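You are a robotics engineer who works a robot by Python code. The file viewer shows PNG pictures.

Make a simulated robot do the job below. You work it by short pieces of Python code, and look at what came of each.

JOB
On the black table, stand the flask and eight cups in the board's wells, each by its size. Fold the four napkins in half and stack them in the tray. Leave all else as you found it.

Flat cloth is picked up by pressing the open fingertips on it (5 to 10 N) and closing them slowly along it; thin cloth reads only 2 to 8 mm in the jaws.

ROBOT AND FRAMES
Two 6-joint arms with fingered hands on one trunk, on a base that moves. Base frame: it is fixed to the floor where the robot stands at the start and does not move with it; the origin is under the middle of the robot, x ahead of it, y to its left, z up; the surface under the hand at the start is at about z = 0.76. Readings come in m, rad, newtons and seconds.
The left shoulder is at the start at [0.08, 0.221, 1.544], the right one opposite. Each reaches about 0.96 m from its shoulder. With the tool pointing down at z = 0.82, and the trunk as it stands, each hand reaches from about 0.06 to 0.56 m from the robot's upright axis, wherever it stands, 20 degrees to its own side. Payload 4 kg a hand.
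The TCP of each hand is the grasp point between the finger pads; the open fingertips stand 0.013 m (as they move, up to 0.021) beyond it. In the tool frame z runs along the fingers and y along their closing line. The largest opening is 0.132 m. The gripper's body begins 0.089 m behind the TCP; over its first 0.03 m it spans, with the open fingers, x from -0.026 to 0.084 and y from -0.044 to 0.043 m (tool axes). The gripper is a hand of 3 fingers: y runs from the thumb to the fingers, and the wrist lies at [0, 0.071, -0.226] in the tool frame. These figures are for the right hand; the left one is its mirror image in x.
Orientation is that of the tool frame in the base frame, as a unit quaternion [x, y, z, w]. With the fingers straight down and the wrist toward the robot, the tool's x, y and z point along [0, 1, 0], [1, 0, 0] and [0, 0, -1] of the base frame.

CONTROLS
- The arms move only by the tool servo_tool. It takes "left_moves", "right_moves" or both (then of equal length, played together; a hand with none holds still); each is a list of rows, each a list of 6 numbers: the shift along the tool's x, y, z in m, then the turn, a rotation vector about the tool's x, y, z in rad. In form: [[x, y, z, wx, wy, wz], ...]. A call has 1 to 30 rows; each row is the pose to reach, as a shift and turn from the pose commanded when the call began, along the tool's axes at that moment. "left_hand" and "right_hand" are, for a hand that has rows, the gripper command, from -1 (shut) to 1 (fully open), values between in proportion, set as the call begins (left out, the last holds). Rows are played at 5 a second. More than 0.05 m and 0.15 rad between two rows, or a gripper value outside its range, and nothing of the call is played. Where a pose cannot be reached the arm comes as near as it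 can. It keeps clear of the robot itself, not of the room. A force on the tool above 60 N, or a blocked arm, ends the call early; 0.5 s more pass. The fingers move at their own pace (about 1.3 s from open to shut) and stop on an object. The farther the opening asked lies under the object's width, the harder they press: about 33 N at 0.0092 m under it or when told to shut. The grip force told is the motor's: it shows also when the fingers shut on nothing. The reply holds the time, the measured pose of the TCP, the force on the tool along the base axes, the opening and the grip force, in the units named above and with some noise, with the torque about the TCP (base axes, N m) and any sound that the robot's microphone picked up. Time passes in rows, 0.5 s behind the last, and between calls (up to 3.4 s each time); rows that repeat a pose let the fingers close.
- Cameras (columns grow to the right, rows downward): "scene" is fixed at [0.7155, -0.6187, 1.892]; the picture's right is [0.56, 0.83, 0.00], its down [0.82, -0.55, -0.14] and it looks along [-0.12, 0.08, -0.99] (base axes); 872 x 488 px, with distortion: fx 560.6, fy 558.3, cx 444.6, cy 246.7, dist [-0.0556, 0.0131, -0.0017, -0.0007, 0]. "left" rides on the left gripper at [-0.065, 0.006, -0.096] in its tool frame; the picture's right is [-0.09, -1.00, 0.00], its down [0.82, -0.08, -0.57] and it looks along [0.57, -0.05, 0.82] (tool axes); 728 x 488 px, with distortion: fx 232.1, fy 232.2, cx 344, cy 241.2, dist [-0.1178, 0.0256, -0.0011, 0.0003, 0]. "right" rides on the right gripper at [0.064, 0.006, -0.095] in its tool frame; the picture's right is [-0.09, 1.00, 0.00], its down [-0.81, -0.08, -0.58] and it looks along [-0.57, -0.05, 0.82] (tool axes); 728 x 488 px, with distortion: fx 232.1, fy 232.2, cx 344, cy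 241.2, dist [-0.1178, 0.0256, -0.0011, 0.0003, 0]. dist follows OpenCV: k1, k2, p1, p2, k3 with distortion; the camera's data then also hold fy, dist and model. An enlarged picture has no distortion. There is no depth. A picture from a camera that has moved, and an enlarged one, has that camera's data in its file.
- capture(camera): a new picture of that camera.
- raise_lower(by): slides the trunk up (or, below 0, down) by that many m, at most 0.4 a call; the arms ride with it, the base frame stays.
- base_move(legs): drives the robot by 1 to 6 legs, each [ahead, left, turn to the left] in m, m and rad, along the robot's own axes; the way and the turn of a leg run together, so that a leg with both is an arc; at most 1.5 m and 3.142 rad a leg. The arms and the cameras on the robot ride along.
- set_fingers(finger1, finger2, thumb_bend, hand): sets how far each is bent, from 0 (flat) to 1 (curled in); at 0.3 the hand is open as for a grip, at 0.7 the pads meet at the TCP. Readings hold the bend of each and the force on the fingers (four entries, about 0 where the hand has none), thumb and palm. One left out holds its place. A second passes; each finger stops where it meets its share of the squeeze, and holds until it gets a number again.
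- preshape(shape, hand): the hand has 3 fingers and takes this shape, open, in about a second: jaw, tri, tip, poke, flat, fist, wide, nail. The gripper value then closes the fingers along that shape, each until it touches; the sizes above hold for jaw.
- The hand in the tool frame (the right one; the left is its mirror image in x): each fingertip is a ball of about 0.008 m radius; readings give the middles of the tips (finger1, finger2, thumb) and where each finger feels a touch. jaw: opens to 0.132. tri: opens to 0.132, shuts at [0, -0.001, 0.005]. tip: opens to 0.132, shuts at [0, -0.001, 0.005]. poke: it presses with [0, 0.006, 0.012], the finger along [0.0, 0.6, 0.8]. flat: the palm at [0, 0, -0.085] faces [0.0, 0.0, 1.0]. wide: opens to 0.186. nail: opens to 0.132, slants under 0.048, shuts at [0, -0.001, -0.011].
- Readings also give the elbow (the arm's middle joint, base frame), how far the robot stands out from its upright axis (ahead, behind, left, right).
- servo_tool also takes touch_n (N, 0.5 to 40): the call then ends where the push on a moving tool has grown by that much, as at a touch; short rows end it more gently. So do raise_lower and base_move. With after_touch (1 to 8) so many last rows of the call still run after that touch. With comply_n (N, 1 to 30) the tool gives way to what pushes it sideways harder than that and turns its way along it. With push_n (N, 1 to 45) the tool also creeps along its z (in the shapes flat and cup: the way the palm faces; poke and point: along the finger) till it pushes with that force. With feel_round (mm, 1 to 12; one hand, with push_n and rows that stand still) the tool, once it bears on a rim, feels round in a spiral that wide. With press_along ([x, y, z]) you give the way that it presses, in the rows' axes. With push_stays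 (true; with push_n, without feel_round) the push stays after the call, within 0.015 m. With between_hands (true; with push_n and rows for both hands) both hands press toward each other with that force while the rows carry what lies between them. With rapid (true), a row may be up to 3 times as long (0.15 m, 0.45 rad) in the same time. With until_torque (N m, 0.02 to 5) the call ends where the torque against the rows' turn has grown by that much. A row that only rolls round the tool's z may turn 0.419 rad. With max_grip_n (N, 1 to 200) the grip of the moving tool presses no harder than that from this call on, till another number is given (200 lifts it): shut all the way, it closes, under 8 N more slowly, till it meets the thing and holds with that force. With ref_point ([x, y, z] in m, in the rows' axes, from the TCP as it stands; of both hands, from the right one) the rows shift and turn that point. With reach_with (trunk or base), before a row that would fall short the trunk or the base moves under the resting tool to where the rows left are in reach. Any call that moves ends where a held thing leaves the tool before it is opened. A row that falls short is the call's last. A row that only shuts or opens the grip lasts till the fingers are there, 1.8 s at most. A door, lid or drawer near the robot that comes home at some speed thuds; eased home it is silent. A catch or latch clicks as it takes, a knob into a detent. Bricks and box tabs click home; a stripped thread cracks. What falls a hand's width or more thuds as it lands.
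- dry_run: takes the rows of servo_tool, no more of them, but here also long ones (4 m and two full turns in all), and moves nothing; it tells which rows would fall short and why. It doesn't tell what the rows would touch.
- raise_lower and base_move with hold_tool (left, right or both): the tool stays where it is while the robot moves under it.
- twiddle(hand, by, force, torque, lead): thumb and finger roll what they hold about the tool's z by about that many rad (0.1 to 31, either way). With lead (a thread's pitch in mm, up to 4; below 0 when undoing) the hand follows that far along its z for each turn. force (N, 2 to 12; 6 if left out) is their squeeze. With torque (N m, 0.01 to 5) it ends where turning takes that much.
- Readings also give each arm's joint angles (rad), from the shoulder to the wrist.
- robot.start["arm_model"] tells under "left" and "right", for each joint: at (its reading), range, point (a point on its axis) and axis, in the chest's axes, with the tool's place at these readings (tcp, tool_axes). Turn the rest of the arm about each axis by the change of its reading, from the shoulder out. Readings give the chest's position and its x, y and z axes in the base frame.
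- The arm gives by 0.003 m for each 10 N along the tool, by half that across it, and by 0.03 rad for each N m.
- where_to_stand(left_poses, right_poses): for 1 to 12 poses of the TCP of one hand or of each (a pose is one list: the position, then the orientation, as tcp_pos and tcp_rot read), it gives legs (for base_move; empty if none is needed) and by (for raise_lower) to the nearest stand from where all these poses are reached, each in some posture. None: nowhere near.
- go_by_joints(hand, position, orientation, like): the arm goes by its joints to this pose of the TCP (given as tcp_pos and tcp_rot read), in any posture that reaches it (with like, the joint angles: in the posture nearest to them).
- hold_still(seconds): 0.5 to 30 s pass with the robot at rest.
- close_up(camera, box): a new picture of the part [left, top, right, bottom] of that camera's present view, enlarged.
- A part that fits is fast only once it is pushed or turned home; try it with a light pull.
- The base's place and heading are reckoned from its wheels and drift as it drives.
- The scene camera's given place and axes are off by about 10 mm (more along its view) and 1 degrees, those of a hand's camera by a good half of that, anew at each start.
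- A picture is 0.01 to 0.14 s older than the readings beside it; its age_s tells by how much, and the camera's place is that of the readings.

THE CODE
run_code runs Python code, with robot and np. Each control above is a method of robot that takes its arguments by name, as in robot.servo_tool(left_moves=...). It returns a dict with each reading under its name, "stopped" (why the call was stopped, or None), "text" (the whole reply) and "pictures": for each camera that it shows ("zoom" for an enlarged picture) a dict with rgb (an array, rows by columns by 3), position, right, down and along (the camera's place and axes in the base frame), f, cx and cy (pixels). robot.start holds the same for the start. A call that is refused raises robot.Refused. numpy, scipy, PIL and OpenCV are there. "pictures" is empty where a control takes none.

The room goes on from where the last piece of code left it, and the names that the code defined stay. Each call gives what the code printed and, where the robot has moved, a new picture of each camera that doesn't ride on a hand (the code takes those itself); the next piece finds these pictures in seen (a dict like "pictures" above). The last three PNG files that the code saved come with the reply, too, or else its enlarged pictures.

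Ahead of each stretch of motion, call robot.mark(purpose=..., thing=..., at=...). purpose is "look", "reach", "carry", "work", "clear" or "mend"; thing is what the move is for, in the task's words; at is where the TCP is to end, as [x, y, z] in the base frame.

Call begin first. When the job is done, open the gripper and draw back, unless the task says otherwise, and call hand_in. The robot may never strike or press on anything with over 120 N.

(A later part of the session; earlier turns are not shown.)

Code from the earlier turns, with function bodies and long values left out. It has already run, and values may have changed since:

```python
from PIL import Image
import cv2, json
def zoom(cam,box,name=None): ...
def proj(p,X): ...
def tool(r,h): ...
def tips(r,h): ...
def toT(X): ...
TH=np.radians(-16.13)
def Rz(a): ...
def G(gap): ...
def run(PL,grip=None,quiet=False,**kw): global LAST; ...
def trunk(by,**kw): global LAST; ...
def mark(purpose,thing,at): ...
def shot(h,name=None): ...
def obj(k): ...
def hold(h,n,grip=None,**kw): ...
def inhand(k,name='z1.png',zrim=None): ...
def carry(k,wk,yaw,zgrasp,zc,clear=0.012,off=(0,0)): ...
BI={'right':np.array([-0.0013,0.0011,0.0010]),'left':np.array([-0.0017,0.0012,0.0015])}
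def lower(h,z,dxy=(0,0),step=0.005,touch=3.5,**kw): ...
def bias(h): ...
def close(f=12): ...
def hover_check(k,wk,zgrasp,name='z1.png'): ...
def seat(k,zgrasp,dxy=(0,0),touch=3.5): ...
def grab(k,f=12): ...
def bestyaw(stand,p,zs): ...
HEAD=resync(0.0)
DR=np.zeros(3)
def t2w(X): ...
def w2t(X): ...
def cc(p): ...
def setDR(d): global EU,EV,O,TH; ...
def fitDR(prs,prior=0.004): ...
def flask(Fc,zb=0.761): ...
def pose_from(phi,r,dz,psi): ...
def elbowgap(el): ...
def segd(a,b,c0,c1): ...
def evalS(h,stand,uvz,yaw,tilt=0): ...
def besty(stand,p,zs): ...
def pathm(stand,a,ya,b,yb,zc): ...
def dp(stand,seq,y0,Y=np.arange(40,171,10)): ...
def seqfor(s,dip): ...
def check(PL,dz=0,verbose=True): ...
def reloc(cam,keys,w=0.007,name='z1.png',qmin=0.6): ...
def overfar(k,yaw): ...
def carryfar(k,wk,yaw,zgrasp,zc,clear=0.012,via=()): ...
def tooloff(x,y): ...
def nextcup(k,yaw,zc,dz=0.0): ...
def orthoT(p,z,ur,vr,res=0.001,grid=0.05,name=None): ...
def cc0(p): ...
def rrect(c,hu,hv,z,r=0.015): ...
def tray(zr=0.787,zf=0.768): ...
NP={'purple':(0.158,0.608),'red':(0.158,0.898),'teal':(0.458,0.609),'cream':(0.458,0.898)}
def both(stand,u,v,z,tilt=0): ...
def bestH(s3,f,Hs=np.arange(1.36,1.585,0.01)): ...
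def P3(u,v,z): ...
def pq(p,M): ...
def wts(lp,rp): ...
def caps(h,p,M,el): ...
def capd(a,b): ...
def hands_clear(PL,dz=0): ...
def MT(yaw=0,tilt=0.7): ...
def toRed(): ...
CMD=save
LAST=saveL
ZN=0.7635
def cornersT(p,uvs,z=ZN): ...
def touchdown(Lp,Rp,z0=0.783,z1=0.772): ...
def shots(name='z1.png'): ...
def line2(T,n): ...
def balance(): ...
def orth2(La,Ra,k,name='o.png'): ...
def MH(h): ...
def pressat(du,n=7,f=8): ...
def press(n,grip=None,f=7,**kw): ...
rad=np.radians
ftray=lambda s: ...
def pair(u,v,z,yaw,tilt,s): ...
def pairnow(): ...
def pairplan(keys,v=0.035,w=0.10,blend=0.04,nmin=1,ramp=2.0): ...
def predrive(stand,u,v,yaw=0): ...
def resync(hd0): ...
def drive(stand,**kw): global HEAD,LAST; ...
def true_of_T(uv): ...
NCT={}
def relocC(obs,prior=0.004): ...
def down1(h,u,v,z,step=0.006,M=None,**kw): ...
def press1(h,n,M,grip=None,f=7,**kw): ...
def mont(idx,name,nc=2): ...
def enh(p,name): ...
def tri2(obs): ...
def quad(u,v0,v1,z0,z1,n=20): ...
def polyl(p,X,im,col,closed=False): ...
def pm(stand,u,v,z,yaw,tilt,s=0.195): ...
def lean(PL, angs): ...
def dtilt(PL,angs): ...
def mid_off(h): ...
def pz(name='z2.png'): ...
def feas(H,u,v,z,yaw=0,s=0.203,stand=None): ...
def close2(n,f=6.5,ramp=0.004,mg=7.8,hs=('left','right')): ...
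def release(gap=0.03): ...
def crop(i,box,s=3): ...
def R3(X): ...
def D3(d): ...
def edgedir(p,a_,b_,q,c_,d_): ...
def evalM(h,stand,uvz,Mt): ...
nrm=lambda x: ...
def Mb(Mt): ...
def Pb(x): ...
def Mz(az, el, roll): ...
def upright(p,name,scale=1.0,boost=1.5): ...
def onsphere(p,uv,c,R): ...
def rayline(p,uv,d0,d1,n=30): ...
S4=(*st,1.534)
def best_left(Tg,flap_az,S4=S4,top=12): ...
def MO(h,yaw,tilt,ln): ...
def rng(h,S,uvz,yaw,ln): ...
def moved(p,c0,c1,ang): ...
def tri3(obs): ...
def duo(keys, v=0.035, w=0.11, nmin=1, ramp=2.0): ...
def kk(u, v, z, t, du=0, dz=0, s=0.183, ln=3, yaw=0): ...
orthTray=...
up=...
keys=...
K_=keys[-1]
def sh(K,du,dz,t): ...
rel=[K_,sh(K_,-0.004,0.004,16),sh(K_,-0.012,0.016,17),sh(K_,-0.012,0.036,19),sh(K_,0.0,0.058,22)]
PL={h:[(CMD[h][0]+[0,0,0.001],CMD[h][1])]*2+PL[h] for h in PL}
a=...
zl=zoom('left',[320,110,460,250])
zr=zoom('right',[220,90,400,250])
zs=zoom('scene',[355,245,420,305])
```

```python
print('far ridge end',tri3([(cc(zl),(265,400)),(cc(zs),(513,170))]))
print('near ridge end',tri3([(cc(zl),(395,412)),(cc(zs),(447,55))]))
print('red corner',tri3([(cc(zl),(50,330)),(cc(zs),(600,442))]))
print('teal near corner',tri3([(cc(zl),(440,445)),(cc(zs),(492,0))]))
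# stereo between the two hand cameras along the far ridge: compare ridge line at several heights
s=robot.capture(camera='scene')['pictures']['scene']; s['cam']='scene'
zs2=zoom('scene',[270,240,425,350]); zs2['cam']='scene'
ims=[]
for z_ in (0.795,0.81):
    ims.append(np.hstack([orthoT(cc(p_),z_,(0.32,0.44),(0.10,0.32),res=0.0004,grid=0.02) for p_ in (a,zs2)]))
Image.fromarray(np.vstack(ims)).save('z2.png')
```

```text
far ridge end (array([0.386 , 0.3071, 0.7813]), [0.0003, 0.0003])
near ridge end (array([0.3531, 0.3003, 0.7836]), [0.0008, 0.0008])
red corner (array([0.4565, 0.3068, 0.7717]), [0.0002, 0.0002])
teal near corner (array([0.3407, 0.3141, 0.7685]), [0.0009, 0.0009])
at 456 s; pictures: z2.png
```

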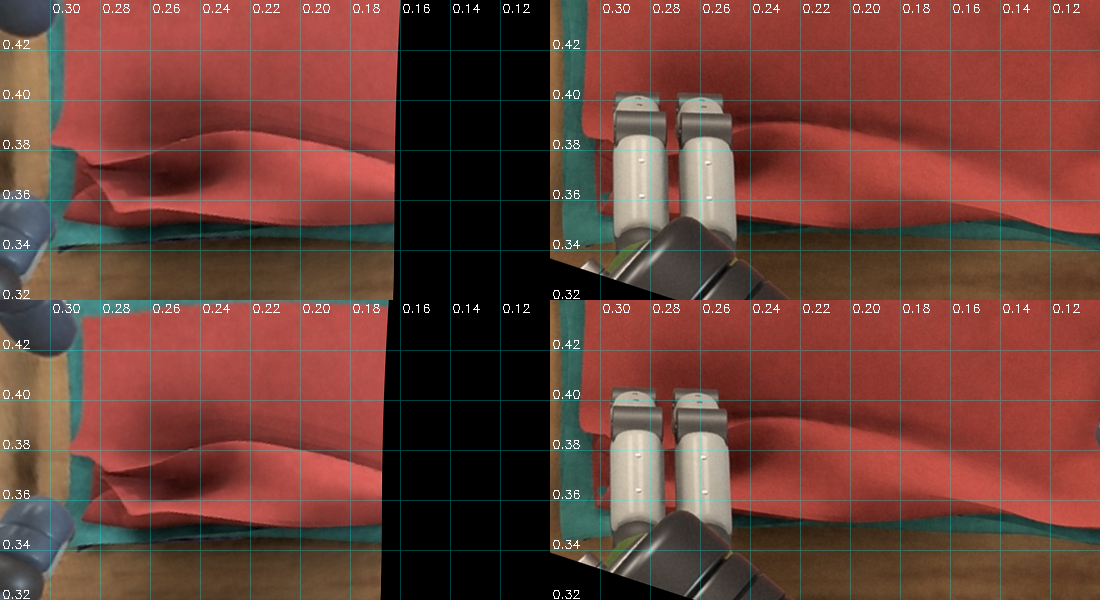

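```python
for yaw in(-90,-75,-60,60,75,90):
    for ln in (-20,-10,0,10,20):
        print(yaw,ln,[evalM('right',S4,(u,0.228,z),MO('right',yaw,0,ln))[0] for u,z in((0.378,0.83),(0.372,0.803),(0.35,0.786))],evalM('right',S4,(0.36,0.228,0.79),MO('right',yaw,0,ln))[1])
print(LAST['right_joint angles'])
```

```text
-90 -20 [0.31, 0.38, 0.41] [ 0.28  0.05  0.    1.14  0.67 -1.6   1.5 ]
-90 -10 [0.4, 0.47, 0.51] [ 0.29 -0.07  0.    1.31  0.68 -1.51  1.41]
-90 0 [0.52, 0.58, 0.62] [ 0.3  -0.17  0.    1.43  0.71 -1.39  1.29]
-90 10 [0.49, 0.53, 0.41] [ 0.31 -0.27  0.    1.5   0.76 -1.26  1.13]
-90 20 [0.21, 0.25, 0.15] [ 0.34 -0.35  0.    1.52  0.85 -1.12  0.94]
-75 -20 [0.2, 0.27, 0.31] [ 0.21  0.1   0.    1.09  0.58 -1.7   1.34]
-75 -10 [0.27, 0.34, 0.38] [ 0.25 -0.02  0.    1.26  0.61 -1.63  1.24]
-75 0 [0.37, 0.43, 0.47] [ 0.28 -0.13  0.    1.38  0.65 -1.54  1.1 ]
-75 10 [0.47, 0.53, 0.57] [ 0.33 -0.22  0.    1.45  0.71 -1.45  0.94]
-75 20 [0.38, 0.43, 0.32] [ 0.4  -0.29  0.    1.48  0.79 -1.35  0.73]
-60 -20 [0.11, 0.19, 0.23] [ 0.15  0.13  0.    1.05  0.48 -1.79  1.18]
-60 -10 [0.16, 0.24, 0.28] [ 0.2   0.01  0.    1.22  0.52 -1.74  1.06]
-60 0 [0.23, 0.3, 0.34] [ 0.26 -0.08  0.    1.34  0.57 -1.67  0.92]
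-60 10 [0.31, 0.37, 0.41] [ 0.33 -0.16  0.    1.4   0.63 -1.6   0.75]
-60 20 [0.38, 0.44, 0.47] [ 0.42 -0.22  0.    1.43  0.71 -1.54  0.55]
60 -20 [0.21, 0.27, 0.3] [-0.31 -0.15  0.    1.36 -0.59 -1.71 -0.34]
60 -10 [0.17, 0.23, 0.27] [-0.21 -0.1   0.    1.35 -0.52 -1.74 -0.54]
60 0 [0.12, 0.19, 0.23] [-0.12 -0.04  0.    1.29 -0.46 -1.79 -0.71]
60 10 [0.07, 0.14, 0.18] [-0.04  0.04  0.    1.19 -0.4  -1.83 -0.86]
60 20 [0.03, 0.11, 0.15] [ 0.03  0.14  0.    1.03 -0.35 -1.86 -0.99]
75 -20 [0.37, 0.42, 0.44] [-0.32 -0.22  0.    1.42 -0.7  -1.56 -0.52]
75 -10 [0.3, 0.36, 0.39] [-0.23 -0.16  0.    1.4  -0.62 -1.62 -0.73]
75 0 [0.23, 0.29, 0.33] [-0.15 -0.08  0.    1.33 -0.56 -1.69 -0.9 ]
75 10 [0.16, 0.23, 0.26] [-0.09  0.02  0.    1.22 -0.51 -1.75 -1.04]
75 20 [0.1, 0.18, 0.22] [-0.04  0.13  0.    1.05 -0.47 -1.79 -1.16]
90 -20 [0.56, 0.56, 0.5] [-0.3  -0.28  0.    1.47 -0.78 -1.38 -0.71]
90 -10 [0.46, 0.52, 0.54] [-0.23 -0.21  0.    1.45 -0.7  -1.46 -0.92]
90 0 [0.36, 0.42, 0.45] [-0.18 -0.12  0.    1.38 -0.64 -1.56 -1.08]
90 10 [0.27, 0.34, 0.37] [-0.14 -0.02  0.    1.26 -0.6  -1.65 -1.22]
90 20 [0.2, 0.27, 0.3] [-0.11  0.1   0.    1.09 -0.57 -1.71 -1.32]
[0.539, -0.237, 0.0, 1.749, -0.07, -1.817, -0.374]
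at 456 s; pictures: none, as the robot has not moved
```

```python
SB=(-0.05,0.67,rad(12))
for H in (1.43,1.445,1.46):
    print(H,feas(H,0.456,0.898,0.776,stand=SB),feas(H,0.456,0.898,0.783,stand=SB),pm((*SB,H),0.456,0.898,0.775,0,0,0.203))
pu,pv,pyaw=predrive(SB,0.456,0.898); print(pu,pv,pyaw)
Kl=rel[-1]
LT=[pu+0.1015*-np.sin(rad(pyaw)),pv+0.1015,0.875,pyaw,3,0]
keys=[Kl,[0.40,0.40,0.875,0,20,2, 0.375,0.115,0.862,-22,17,2],[0.44,0.58,0.88,0,12,1, 0.378,0.17,0.848,-58,8,1],LT+[0.379,0.228,0.822,-90,0,0]]
PL=duo(keys,v=0.045,w=0.13)
ok=check(PL) and hands_clear(PL)
if ok:
    mark('reach','red napkin, smooth the fold',Pb(keys[-1][6:9]))
    run(PL,grip={'left':G(0.056),'right':G(0.06)})
    b=shot('right','z1.png'); print(toT(tips(LAST,'right')),tips(LAST,'right')[:,2])
    zr=zoom('right',[220,90,480,290],'z2.png'); zr['cam']='right'
```

```text
1.43 ((0.75, 54), (0, 54)) ((0.73, 54), (8, 54)) (0.06, 0.12)
1.445 ((0.75, 52), (0, 54)) ((0.77, 54), (0, 54)) (0.06, 0.04)
1.46 ((0.67, 48), (4, 54)) ((0.71, 50), (2, 54)) (-1.0, -1.0)
0.46680442813260614 0.6055354869743956 -0.798103785973915
spacing [0.195 0.223 0.255 0.285 0.313 0.339 0.364 0.386 0.407 0.427 0.444 0.46  0.474 0.486 0.49 ]
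left rows 15 margins [0.97 1.35 0.72 2.63 0.02 2.34] dmax 0.695 dq 0.11 elbowgap 0.159 flask 0.146
right rows 15 margins [1.34 0.94 0.84 2.16 0.1  1.64] dmax 0.574 dq 0.15 elbowgap 0.063 flask 0.188
hand-hand 0.032  hand-flask 0.148  zmin 0.822 vmax 0.707
t=459.9 stop=None chest z 1.534
 left p=[ 0.742  -0.2923  0.8761] err(mm)=[-0.6 -0.3  1.1] rot=[ 0.    -0.004 -0.006] F=[-1.9, 0.8, -2.0] gap=0.0555 grip=0.0
 right p=[ 0.5225 -0.7269  0.8228] err(mm)=[-0.9  0.3  0.8] rot=[-0.003 -0.004 -0.002] F=[-1.3, -2.3, -1.5] gap=0.0592 grip=0.0
  >> left joints allow a turn about the tool's z of: [2.793, -3.142] | right joints allow a turn about the tool's z of: [1.222, -1.222]
[[0.3907 0.1901]
 [0.3654 0.1894]
 [0.3784 0.2676]] [0.8181 0.818  0.8185]
at 460 s; pictures: scene, z1.png, z2.png
```

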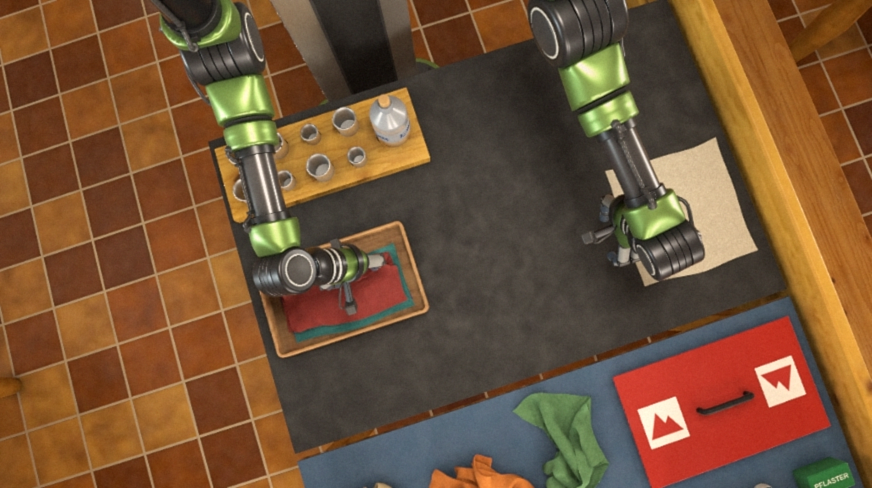

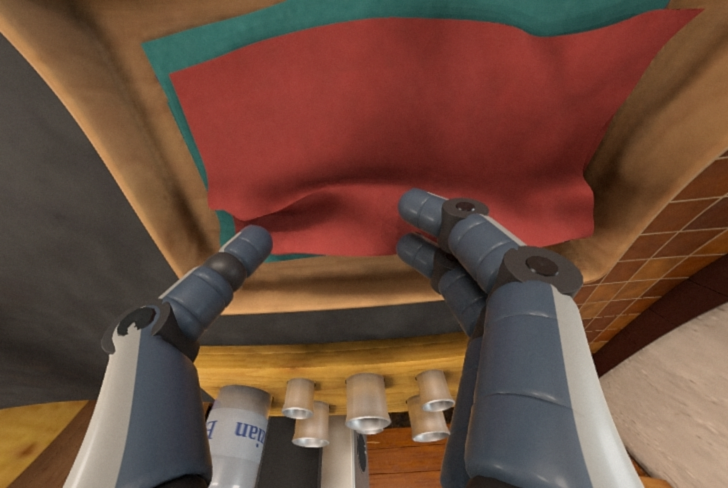

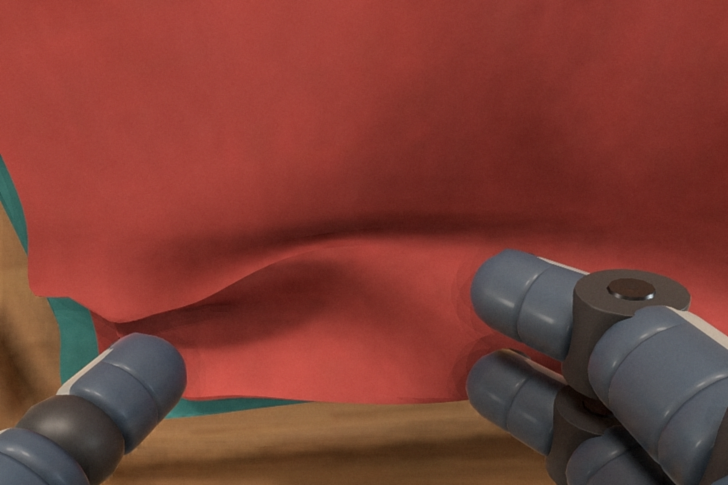

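```python
Mr=Mb(MO('right',-90,0,0))
pts=[(0.374,0.813),(0.369,0.804),(0.364,0.798),(0.359,0.793),(0.354,0.7885),(0.351,0.786),(0.350,0.784),(0.3495,0.7825)]
PL={'right':[(P3(u,0.226,z),Mr) for u,z in pts]}
if check(PL):
    mark('work','red napkin, smooth the fold',PL['right'][-1][0])
    run(PL,touch_n=3)
    b=shot('right','z1.png'); print(toT(tips(LAST,'right')),tips(LAST,'right')[:,2])
    zr=zoom('right',[200,90,500,310],'z2.png'); zr['cam']='right'
```

```text
right rows 8 margins [1.56 0.96 1.08 2.15 0.56 1.67] dmax 0.594 dq 0.02 elbowgap 0.075 flask 0.175
t=462.5 stop=None chest z 1.534
 right p=[ 0.4945 -0.7201  0.7831] err(mm)=[0.  0.7 0.6] rot=[-0.003 -0.004 -0.   ] F=[0.5, 0.0, 1.7] gap=0.0594 grip=0.0
  >> right joints allow a turn about the tool's z of: [1.222, -4.712]
[[0.362  0.1888]
 [0.3367 0.1881]
 [0.3496 0.2663]] [0.7784 0.7783 0.7788]
at 462 s; pictures: scene, z1.png, z2.png
```

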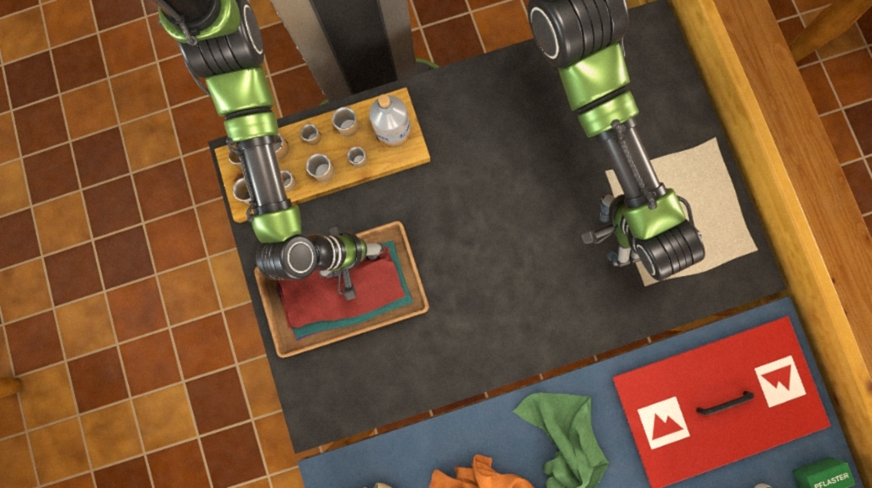

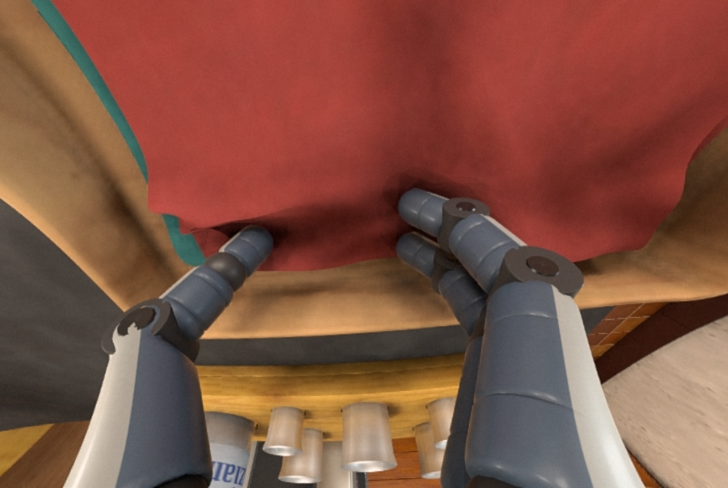

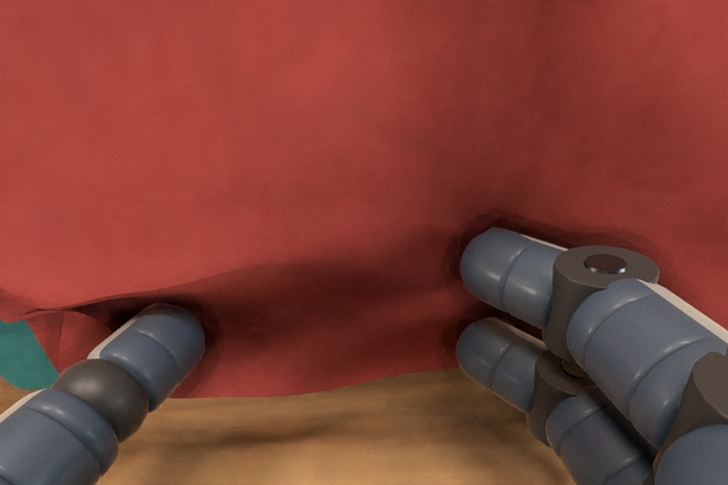

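```python
zs3=zoom('scene',[270,240,425,350],'z3.png'); zs3['cam']='scene'
Image.fromarray(np.vstack([orthoT(cc(p_),0.773,(0.30,0.49),(0.03,0.34),res=0.0004,grid=0.02) for p_ in (zs2,zs3)])).save('z2.png')
```

```text
at 462 s; pictures: z3.png, z2.png
```

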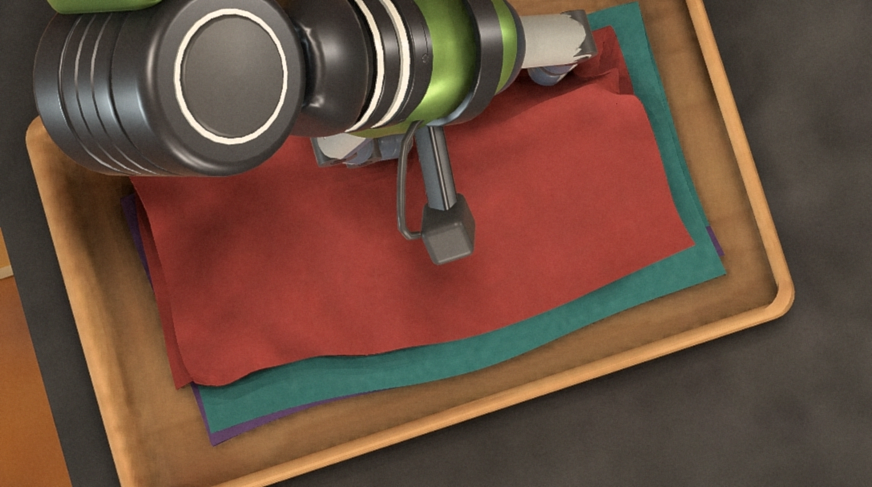

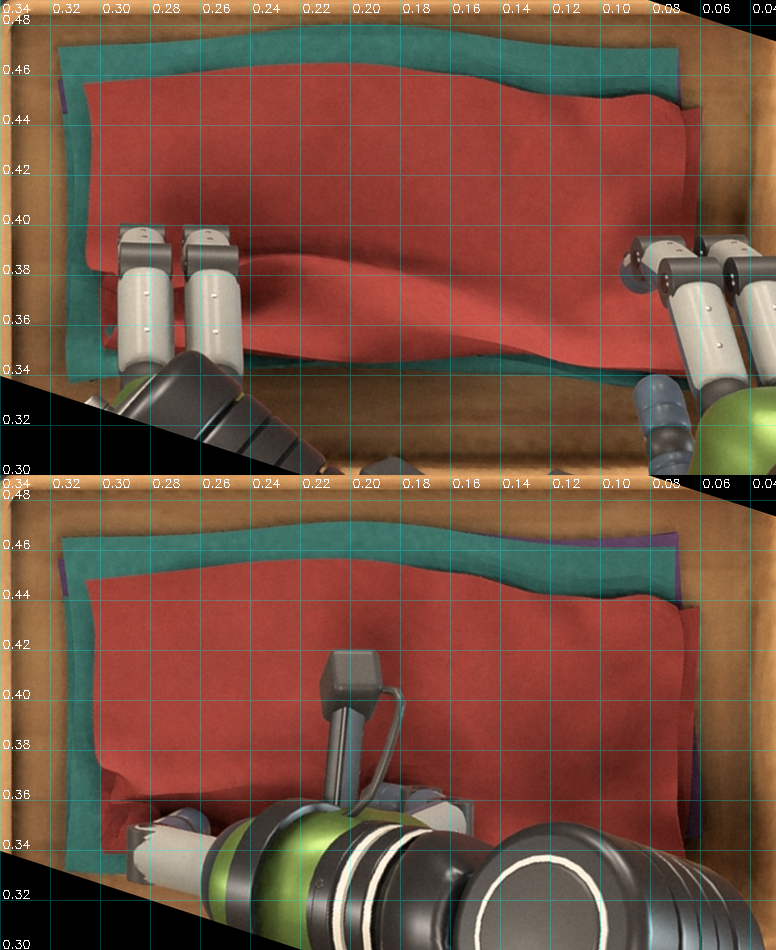

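```python
RT=[pu+0.1015*np.sin(rad(pyaw)),pv-0.1015,0.875,pyaw,3,0]
Rn=[*R3(CMD['right'][0]),-90,0,0]
keys=[LT+Rn,LT+[0.351,0.226,0.805,-88,0,0],LT+[0.372,0.27,0.85,-65,2,0],LT+[0.425,0.39,0.875,-28,6,0],LT+RT]
PL=duo(keys,v=0.04,w=0.13); PL={'right':PL['right']}
if check(PL) and hands_clear(PL):
    mark('reach','cream napkin',Pb(RT[:3]))
    run(PL,grip={'right':G(0.056)})
    zs3=zoom('scene',[270,240,425,350],'z3.png'); zs3['cam']='scene'
    orthoT(cc(zs3),0.773,(0.30,0.49),(0.03,0.34),res=0.0004,grid=0.02,name='z2.png')
    a,b=shots('z1.png')
```

```text
spacing [0.502 0.491 0.475 0.457 0.438 0.415 0.39  0.363 0.334 0.305 0.275 0.243 0.215 0.203]
right rows 14 margins [1.45 0.95 0.69 2.16 0.14 1.72] dmax 0.698 dq 0.19 elbowgap 0.071 flask 0.178
hand-hand 0.031  hand-flask 0.180  zmin 0.796 vmax 0.707
t=463.6 stop=stopped in row 4 (right hand): the held thing left the tool; the commanded pose is now the measured one chest z 1.534
 right p=[ 0.4975 -0.7191  0.8088] err(mm)=[0. 0. 0.] rot=[ 0.05   0.021 -1.488] F=[0.4, 0.9, 0.1] gap=0.0549 grip=0.1
  >> right joints allow a turn about the tool's z of: [1.396, -4.712] | stopped in row 4 (right hand): the held thing left the tool; the commanded pose is now the measured one
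at 464 s; pictures: scene, z3.png, z2.png, z1.png
```

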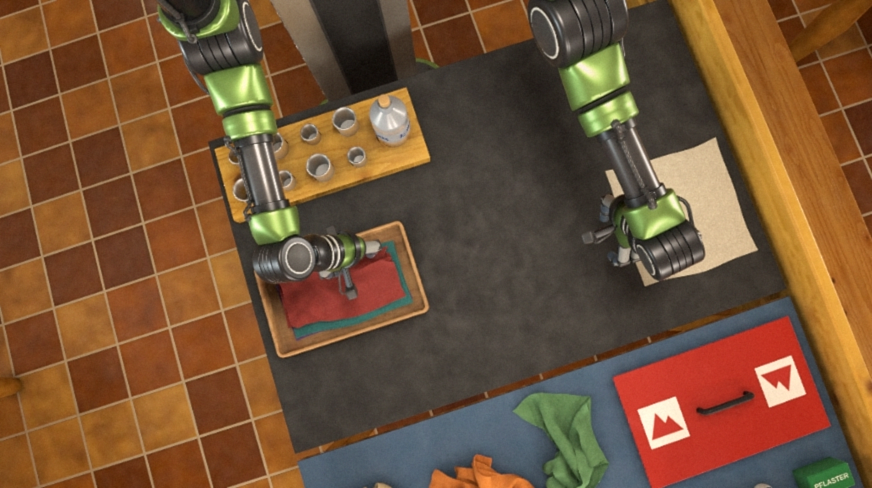

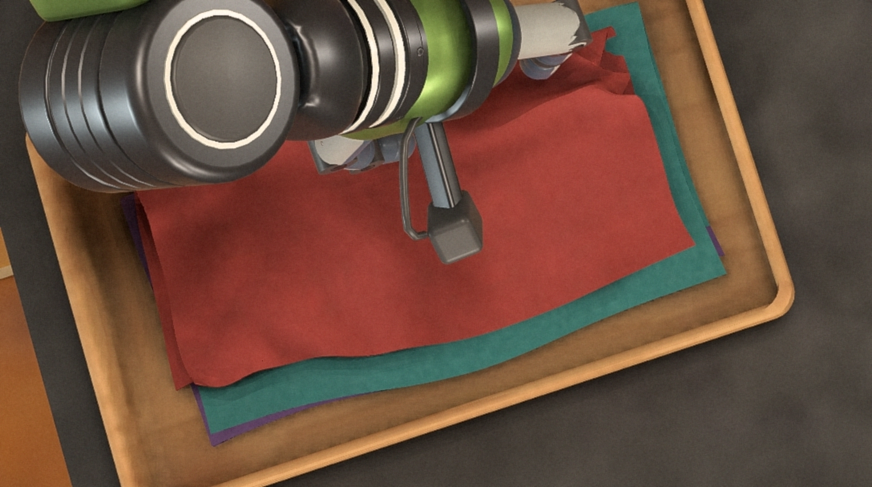

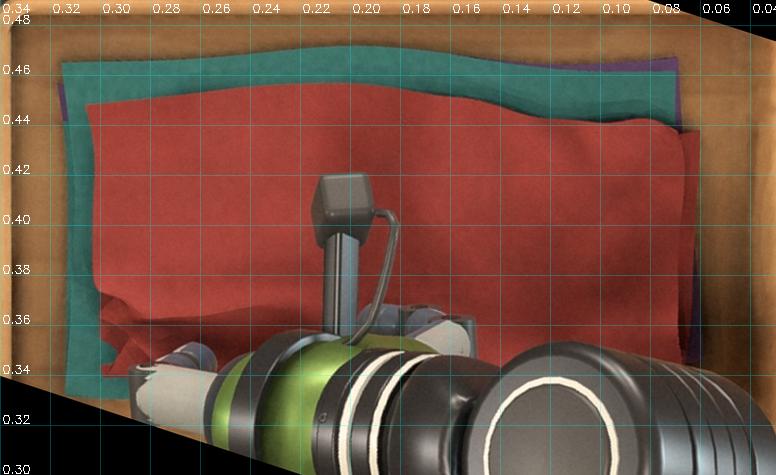

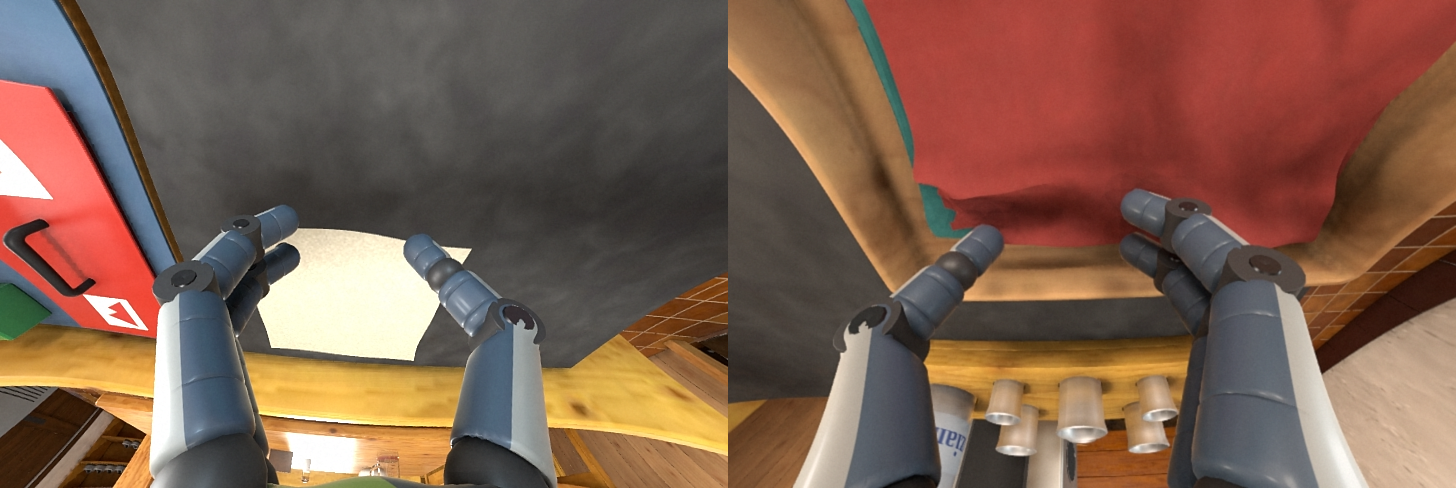

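```python
CMD['right']=tool(LAST,'right')
Mt=Rz(-TH)@CMD['right'][1]; yw=np.degrees(np.arctan2(Mt[1,1],Mt[0,1])); print(yw,R3(CMD['right'][0]))
keys=[LT+[*R3(CMD['right'][0]),yw,0,0],LT+[0.372,0.27,0.85,-65,2,0],LT+[0.425,0.39,0.875,-28,6,0],LT+RT]
PL=duo(keys,v=0.04,w=0.13); PL={'right':PL['right']}
if check(PL) and hands_clear(PL):
    mark('reach','cream napkin',Pb(RT[:3]))
    run(PL)
    zs3=zoom('scene',[270,240,425,350],'z3.png'); zs3['cam']='scene'
    orthoT(cc(zs3),0.773,(0.30,0.49),(0.03,0.34),res=0.0004,grid=0.02,name='z2.png')
```

```text
-86.10133039757521 [0.3519 0.2285 0.8088]
spacing [0.492 0.479 0.463 0.446 0.426 0.403 0.379 0.353 0.326 0.299 0.271 0.241 0.214 0.203]
right rows 14 margins [1.45 0.96 0.69 2.18 0.14 1.73] dmax 0.698 dq 0.18 elbowgap 0.073 flask 0.180
hand-hand 0.031  hand-flask 0.180  zmin 0.814 vmax 0.707
t=467.7 stop=None chest z 1.534
 right p=[ 0.6848 -0.4871  0.8751] err(mm)=[ 1.5 -1.   0.1] rot=[ 0.001 -0.001 -0.009] F=[0.3, 2.3, 1.9] gap=0.0551 grip=0.1
  >> right joints allow a turn about the tool's z of: [2.269, -3.665]
at 468 s; pictures: scene, z3.png, z2.png
```

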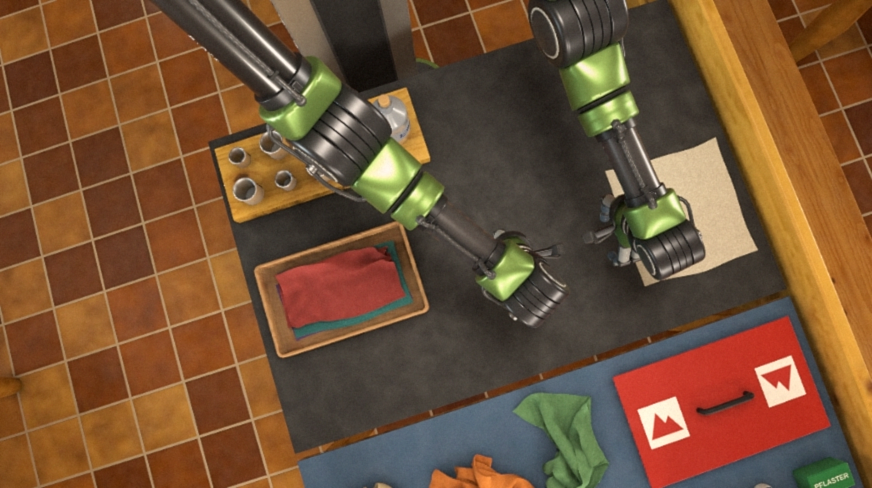

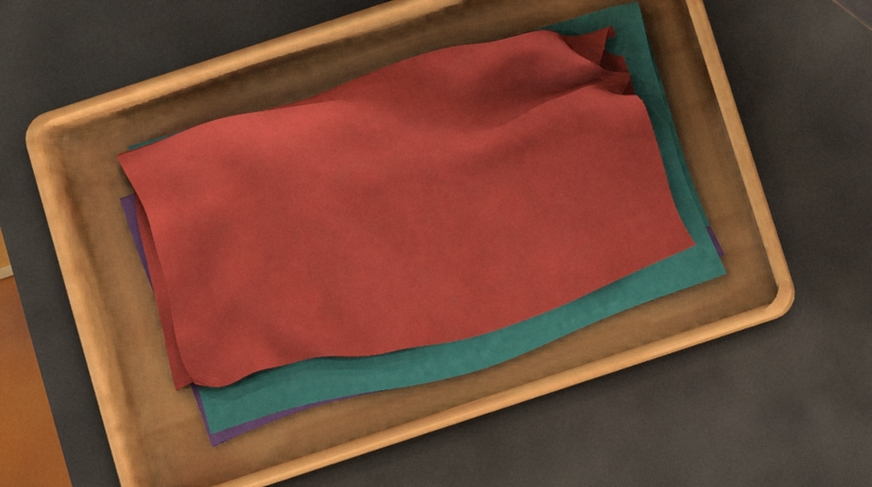

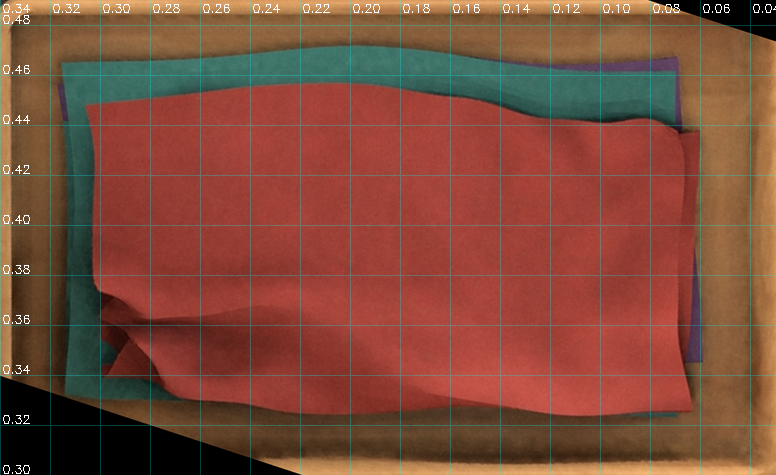

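```python
a=shot('left'); s=robot.capture(camera='scene')['pictures']['scene']; s['cam']='scene'
zl=zoom('left',[180,210,620,480]); zl['cam']='left'
zs=zoom('scene',[580,60,872,330]); zs['cam']='scene'
def drawline(p,im,A,B,col):
    X=np.array([Pb(np.array(A)*(1-t)+np.array(B)*t) for t in np.linspace(0,1,30)]); uv=proj(cc(p),X)
    for q in uv:
        if abs(q[0])<3000 and abs(q[1])<3000: cv2.circle(im,(int(q[0]),int(q[1])),2,col,-1)
for p_,nm in((zl,'z1.png'),(zs,'z2.png')):
    im=p_['rgb'].copy()
    for v_,z_,col in((1.055,0.761,(255,0,0)),(1.055,0.86,(0,255,0)),(1.055,0.90,(0,0,255))):
        drawline(p_,im,(0.1,v_,z_),(0.7,v_,z_),col)
    Image.fromarray(im).save(nm)
```

```text
at 468 s; pictures: z1.png, z2.png
```

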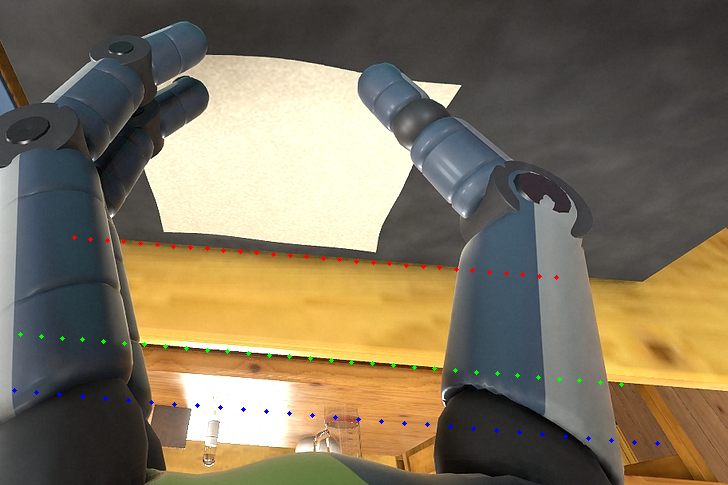

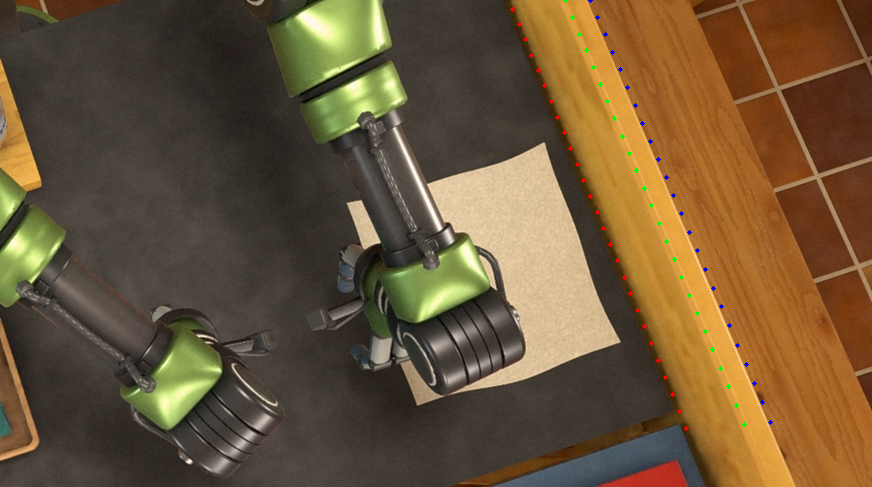

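```python
print(DR)
mark('reach','cream napkin',P3(0.456,0.9995,0.875))
drive(SB)
a,b=shots('z1.png')
print(R3(CMD['left'][0]),R3(CMD['right'][0]))
```

```text
[ 0.0039 -0.0045 -0.001 ]
t=470.3 stop=None chest z 1.534
 left p=[ 0.8105 -0.0052  0.8753] err(mm)=[ 0.5 -0.5 -1. ] rot=[0. 0. 0.] F=[-1.8, 0.6, -2.2] gap=0.0555 grip=0.0
 right p=[ 0.7554 -0.2017  0.875 ] err(mm)=[ 0.5 -0.4 -0.8] rot=[0. 0. 0.] F=[0.6, 1.7, 2.2] gap=0.0551 grip=0.0
axis [-0.0501  0.6751] heading 12.006537503319032
[0.4529 1.0017 0.8763] [0.4548 0.7976 0.8758]
at 470 s; pictures: scene, z1.png
```

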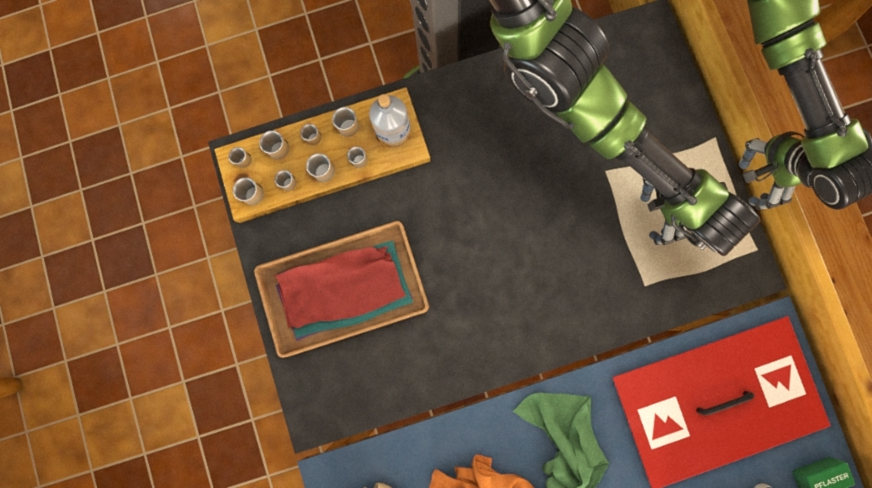

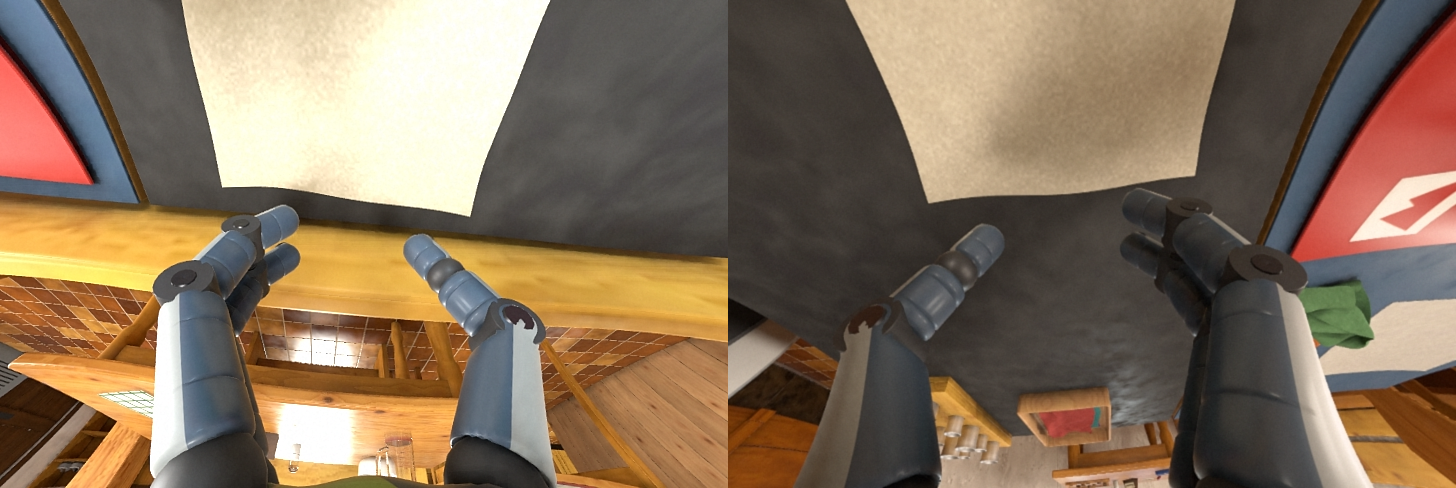

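```python
relocC([(a,'cream',1),(a,'cream',2),(b,'cream',0),(b,'cream',3)])
print(cornersT(a,[(222,186),(471,216)]),cornersT(b,[(201,203),(467,176)]))
print(R3(CMD['left'][0]+BI['left']),R3(CMD['right'][0]+BI['right']),toT(LAST['chest position']),np.degrees(HEAD-TH))
NP['cream']=(0.456,0.898); orth2(a,b,'cream','z2.png')
SBn=(*toT(LAST['chest position']),HEAD-TH)
for H in (1.435,1.44,1.445): print(H,[pm((*SBn,H),0.456,0.898,z_,0,t_,0.203) for z_,t_ in ((0.772,-0.7),(0.78,0),(0.785,3))])
```

```text
cream 1 [471.8 213.2] [469.4 216.3] [1.2 3.7]
cream 2 [221.9 183.8] [221.8 186.9] [0.8 3.3]
cream 0 [201.5 206.1] [200.2 202.9] [0.2 3.3]
cream 3 [466.1 179.1] [466.5 175.2] [-0.4  3.8]
DR [ 0.0055  0.0002 -0.0028] res(mm) [-0.5  0.1 -0.1 -0.   0.2  0.4  0.4 -0.7]
[[0.5827 1.0204]
 [0.3311 1.0266]] [[0.3274 0.7763]
 [0.5787 0.7709]]
[0.4529 0.9978 0.8753] [0.4551 0.7938 0.875 ] [-0.0502  0.6707] 12.111548868865322
1.435 [(0.07, 0.06), (0.07, 0.12), (0.04, 0.16)]
1.44 [(0.05, 0.04), (0.09, 0.1), (0.06, 0.18)]
1.445 [(0.02, 0.01), (0.08, 0.07), (0.08, 0.17)]
at 470 s; pictures: z2.png
```

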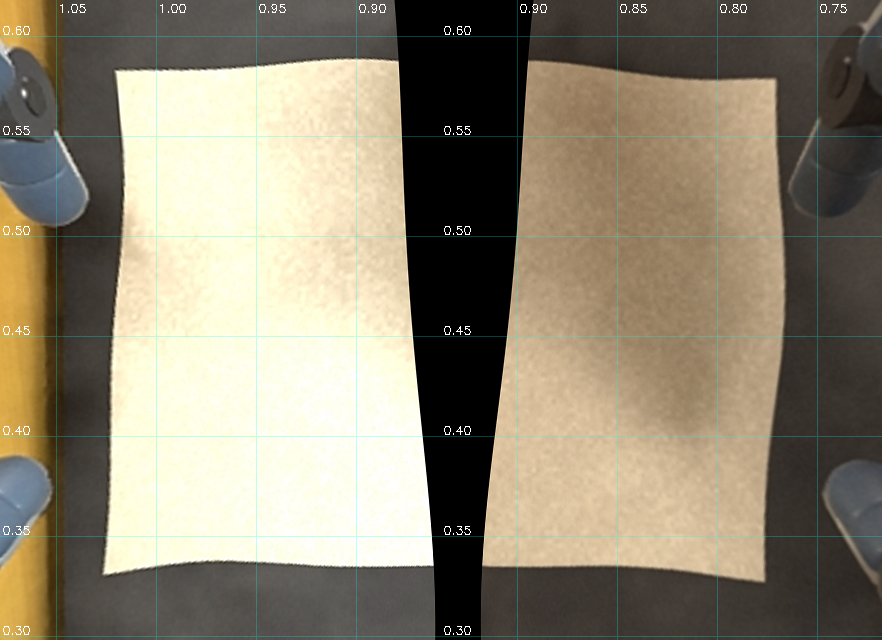

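```python
mark('reach','cream napkin',P3(0.457,0.9945,0.7765))
trunk(-0.091)
T0={h:(np.array(LAST[h+'_wrist_force']),np.array(LAST[h+'_torque'])) for h in('left','right')}
print(R3(CMD['left'][0]+BI['left']),R3(CMD['right'][0]+BI['right']))
a,b=shots('z1.png')
print(cornersT(a,[tuple(proj(cc(a),P3(*NCT['cream'][i],ZN))) for i in (1,2)]),cornersT(b,[tuple(proj(cc(b),P3(*NCT['cream'][i],ZN))) for i in (0,3)]))
YAW=-1; TILT={'left':-0.2,'right':0.2}
TT={'left':P3(0.457,0.9945,0.7765),'right':P3(0.4535,0.7935,0.7765)}
PL=line2(TT,3)
if check(PL):
    run(PL)
    press(3,f=6); balance(); print(mid_off('left'),mid_off('right'))
    pz()
```

```text
t=472.1 stop=None chest z 1.443
 left p=[ 0.8096 -0.0064  0.7851] err(mm)=[-0.4 -1.7 -0.1] rot=[ 0.003 -0.     0.   ] F=[-1.9, 1.0, -1.8] gap=0.0555 grip=0.1
 right p=[ 0.7546 -0.203   0.7841] err(mm)=[-0.3 -1.7 -0.6] rot=[ 0.003 -0.     0.   ] F=[0.9, 1.6, 1.9] gap=0.0551 grip=0.1
[0.4529 0.9978 0.7842] [0.4551 0.7938 0.7839]
[[0.331  1.0262]
 [0.5819 1.0203]] [[0.3279 0.7763]
 [0.5784 0.771 ]]
left rows 3 margins [1.82 1.52 0.51 2.74 0.07 2.82] dmax 0.711 dq 0.10 elbowgap 0.314 flask 0.514
right rows 3 margins [1.45 1.54 0.54 2.46 0.2  2.38] dmax 0.709 dq 0.06 elbowgap 0.283 flask 0.252
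t=473.8 stop=None chest z 1.443
 left p=[ 0.8121 -0.0115  0.777 ] err(mm)=[-0.9 -2.4 -0.5] rot=[-0.     0.002 -0.002] F=[-1.0, 0.4, -1.6] gap=0.0555 grip=0.1
 right p=[ 0.7537 -0.2026  0.7767] err(mm)=[ 0.4 -1.5 -0.6] rot=[ 0.001 -0.004  0.001] F=[0.3, 1.9, 2.1] gap=0.0551 grip=0.0
  >> left joints allow a turn about the tool's z of: [2.793, -3.142] | right joints allow a turn about the tool's z of: [2.269, -3.665]
t=475.0 stop=None chest z 1.443
 left p=[ 0.814  -0.0122  0.7744] err(mm)=[0. 0. 0.] rot=[-0.003 -0.005 -0.004] F=[-3.7, 0.3, 12.3] gap=0.0555 grip=0.2
 right p=[ 0.7522 -0.2034  0.7751] err(mm)=[0. 0. 0.] rot=[ 0.003 -0.005  0.001] F=[1.1, 2.4, 3.2] gap=0.0554 grip=0.0
  >> left joints allow a turn about the tool's z of: [2.793, -3.142] | right joints allow a turn about the tool's z of: [2.269, -1.047]
left [[-0.0118, 0.0344, 0.005], [0.0126, 0.0339, 0.0051], [0.0006, -0.0381, 0.0033]] [0.0, 0.0, 0.0, 0.1, 0.0, 0.0]
right [[0.013, 0.0357, 0.0052], [-0.0111, 0.0355, 0.0052], [-0.0003, -0.0371, 0.0037]] [0.0, 0.1, 0.0, 0.0, 0.1, 0.1]
left Fz 14.1  centre of push x -0.0044 y -0.0021  tilt 0.09 roll -0.07 z 0.7744
right Fz 1.3  centre of push x -0.0182 y 0.0195  tilt 0.46 roll 0.23 z 0.7751
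-0.0007778254212995606 -0.0017086881469473014
at 475 s; pictures: scene, z1.png, z2.png
```

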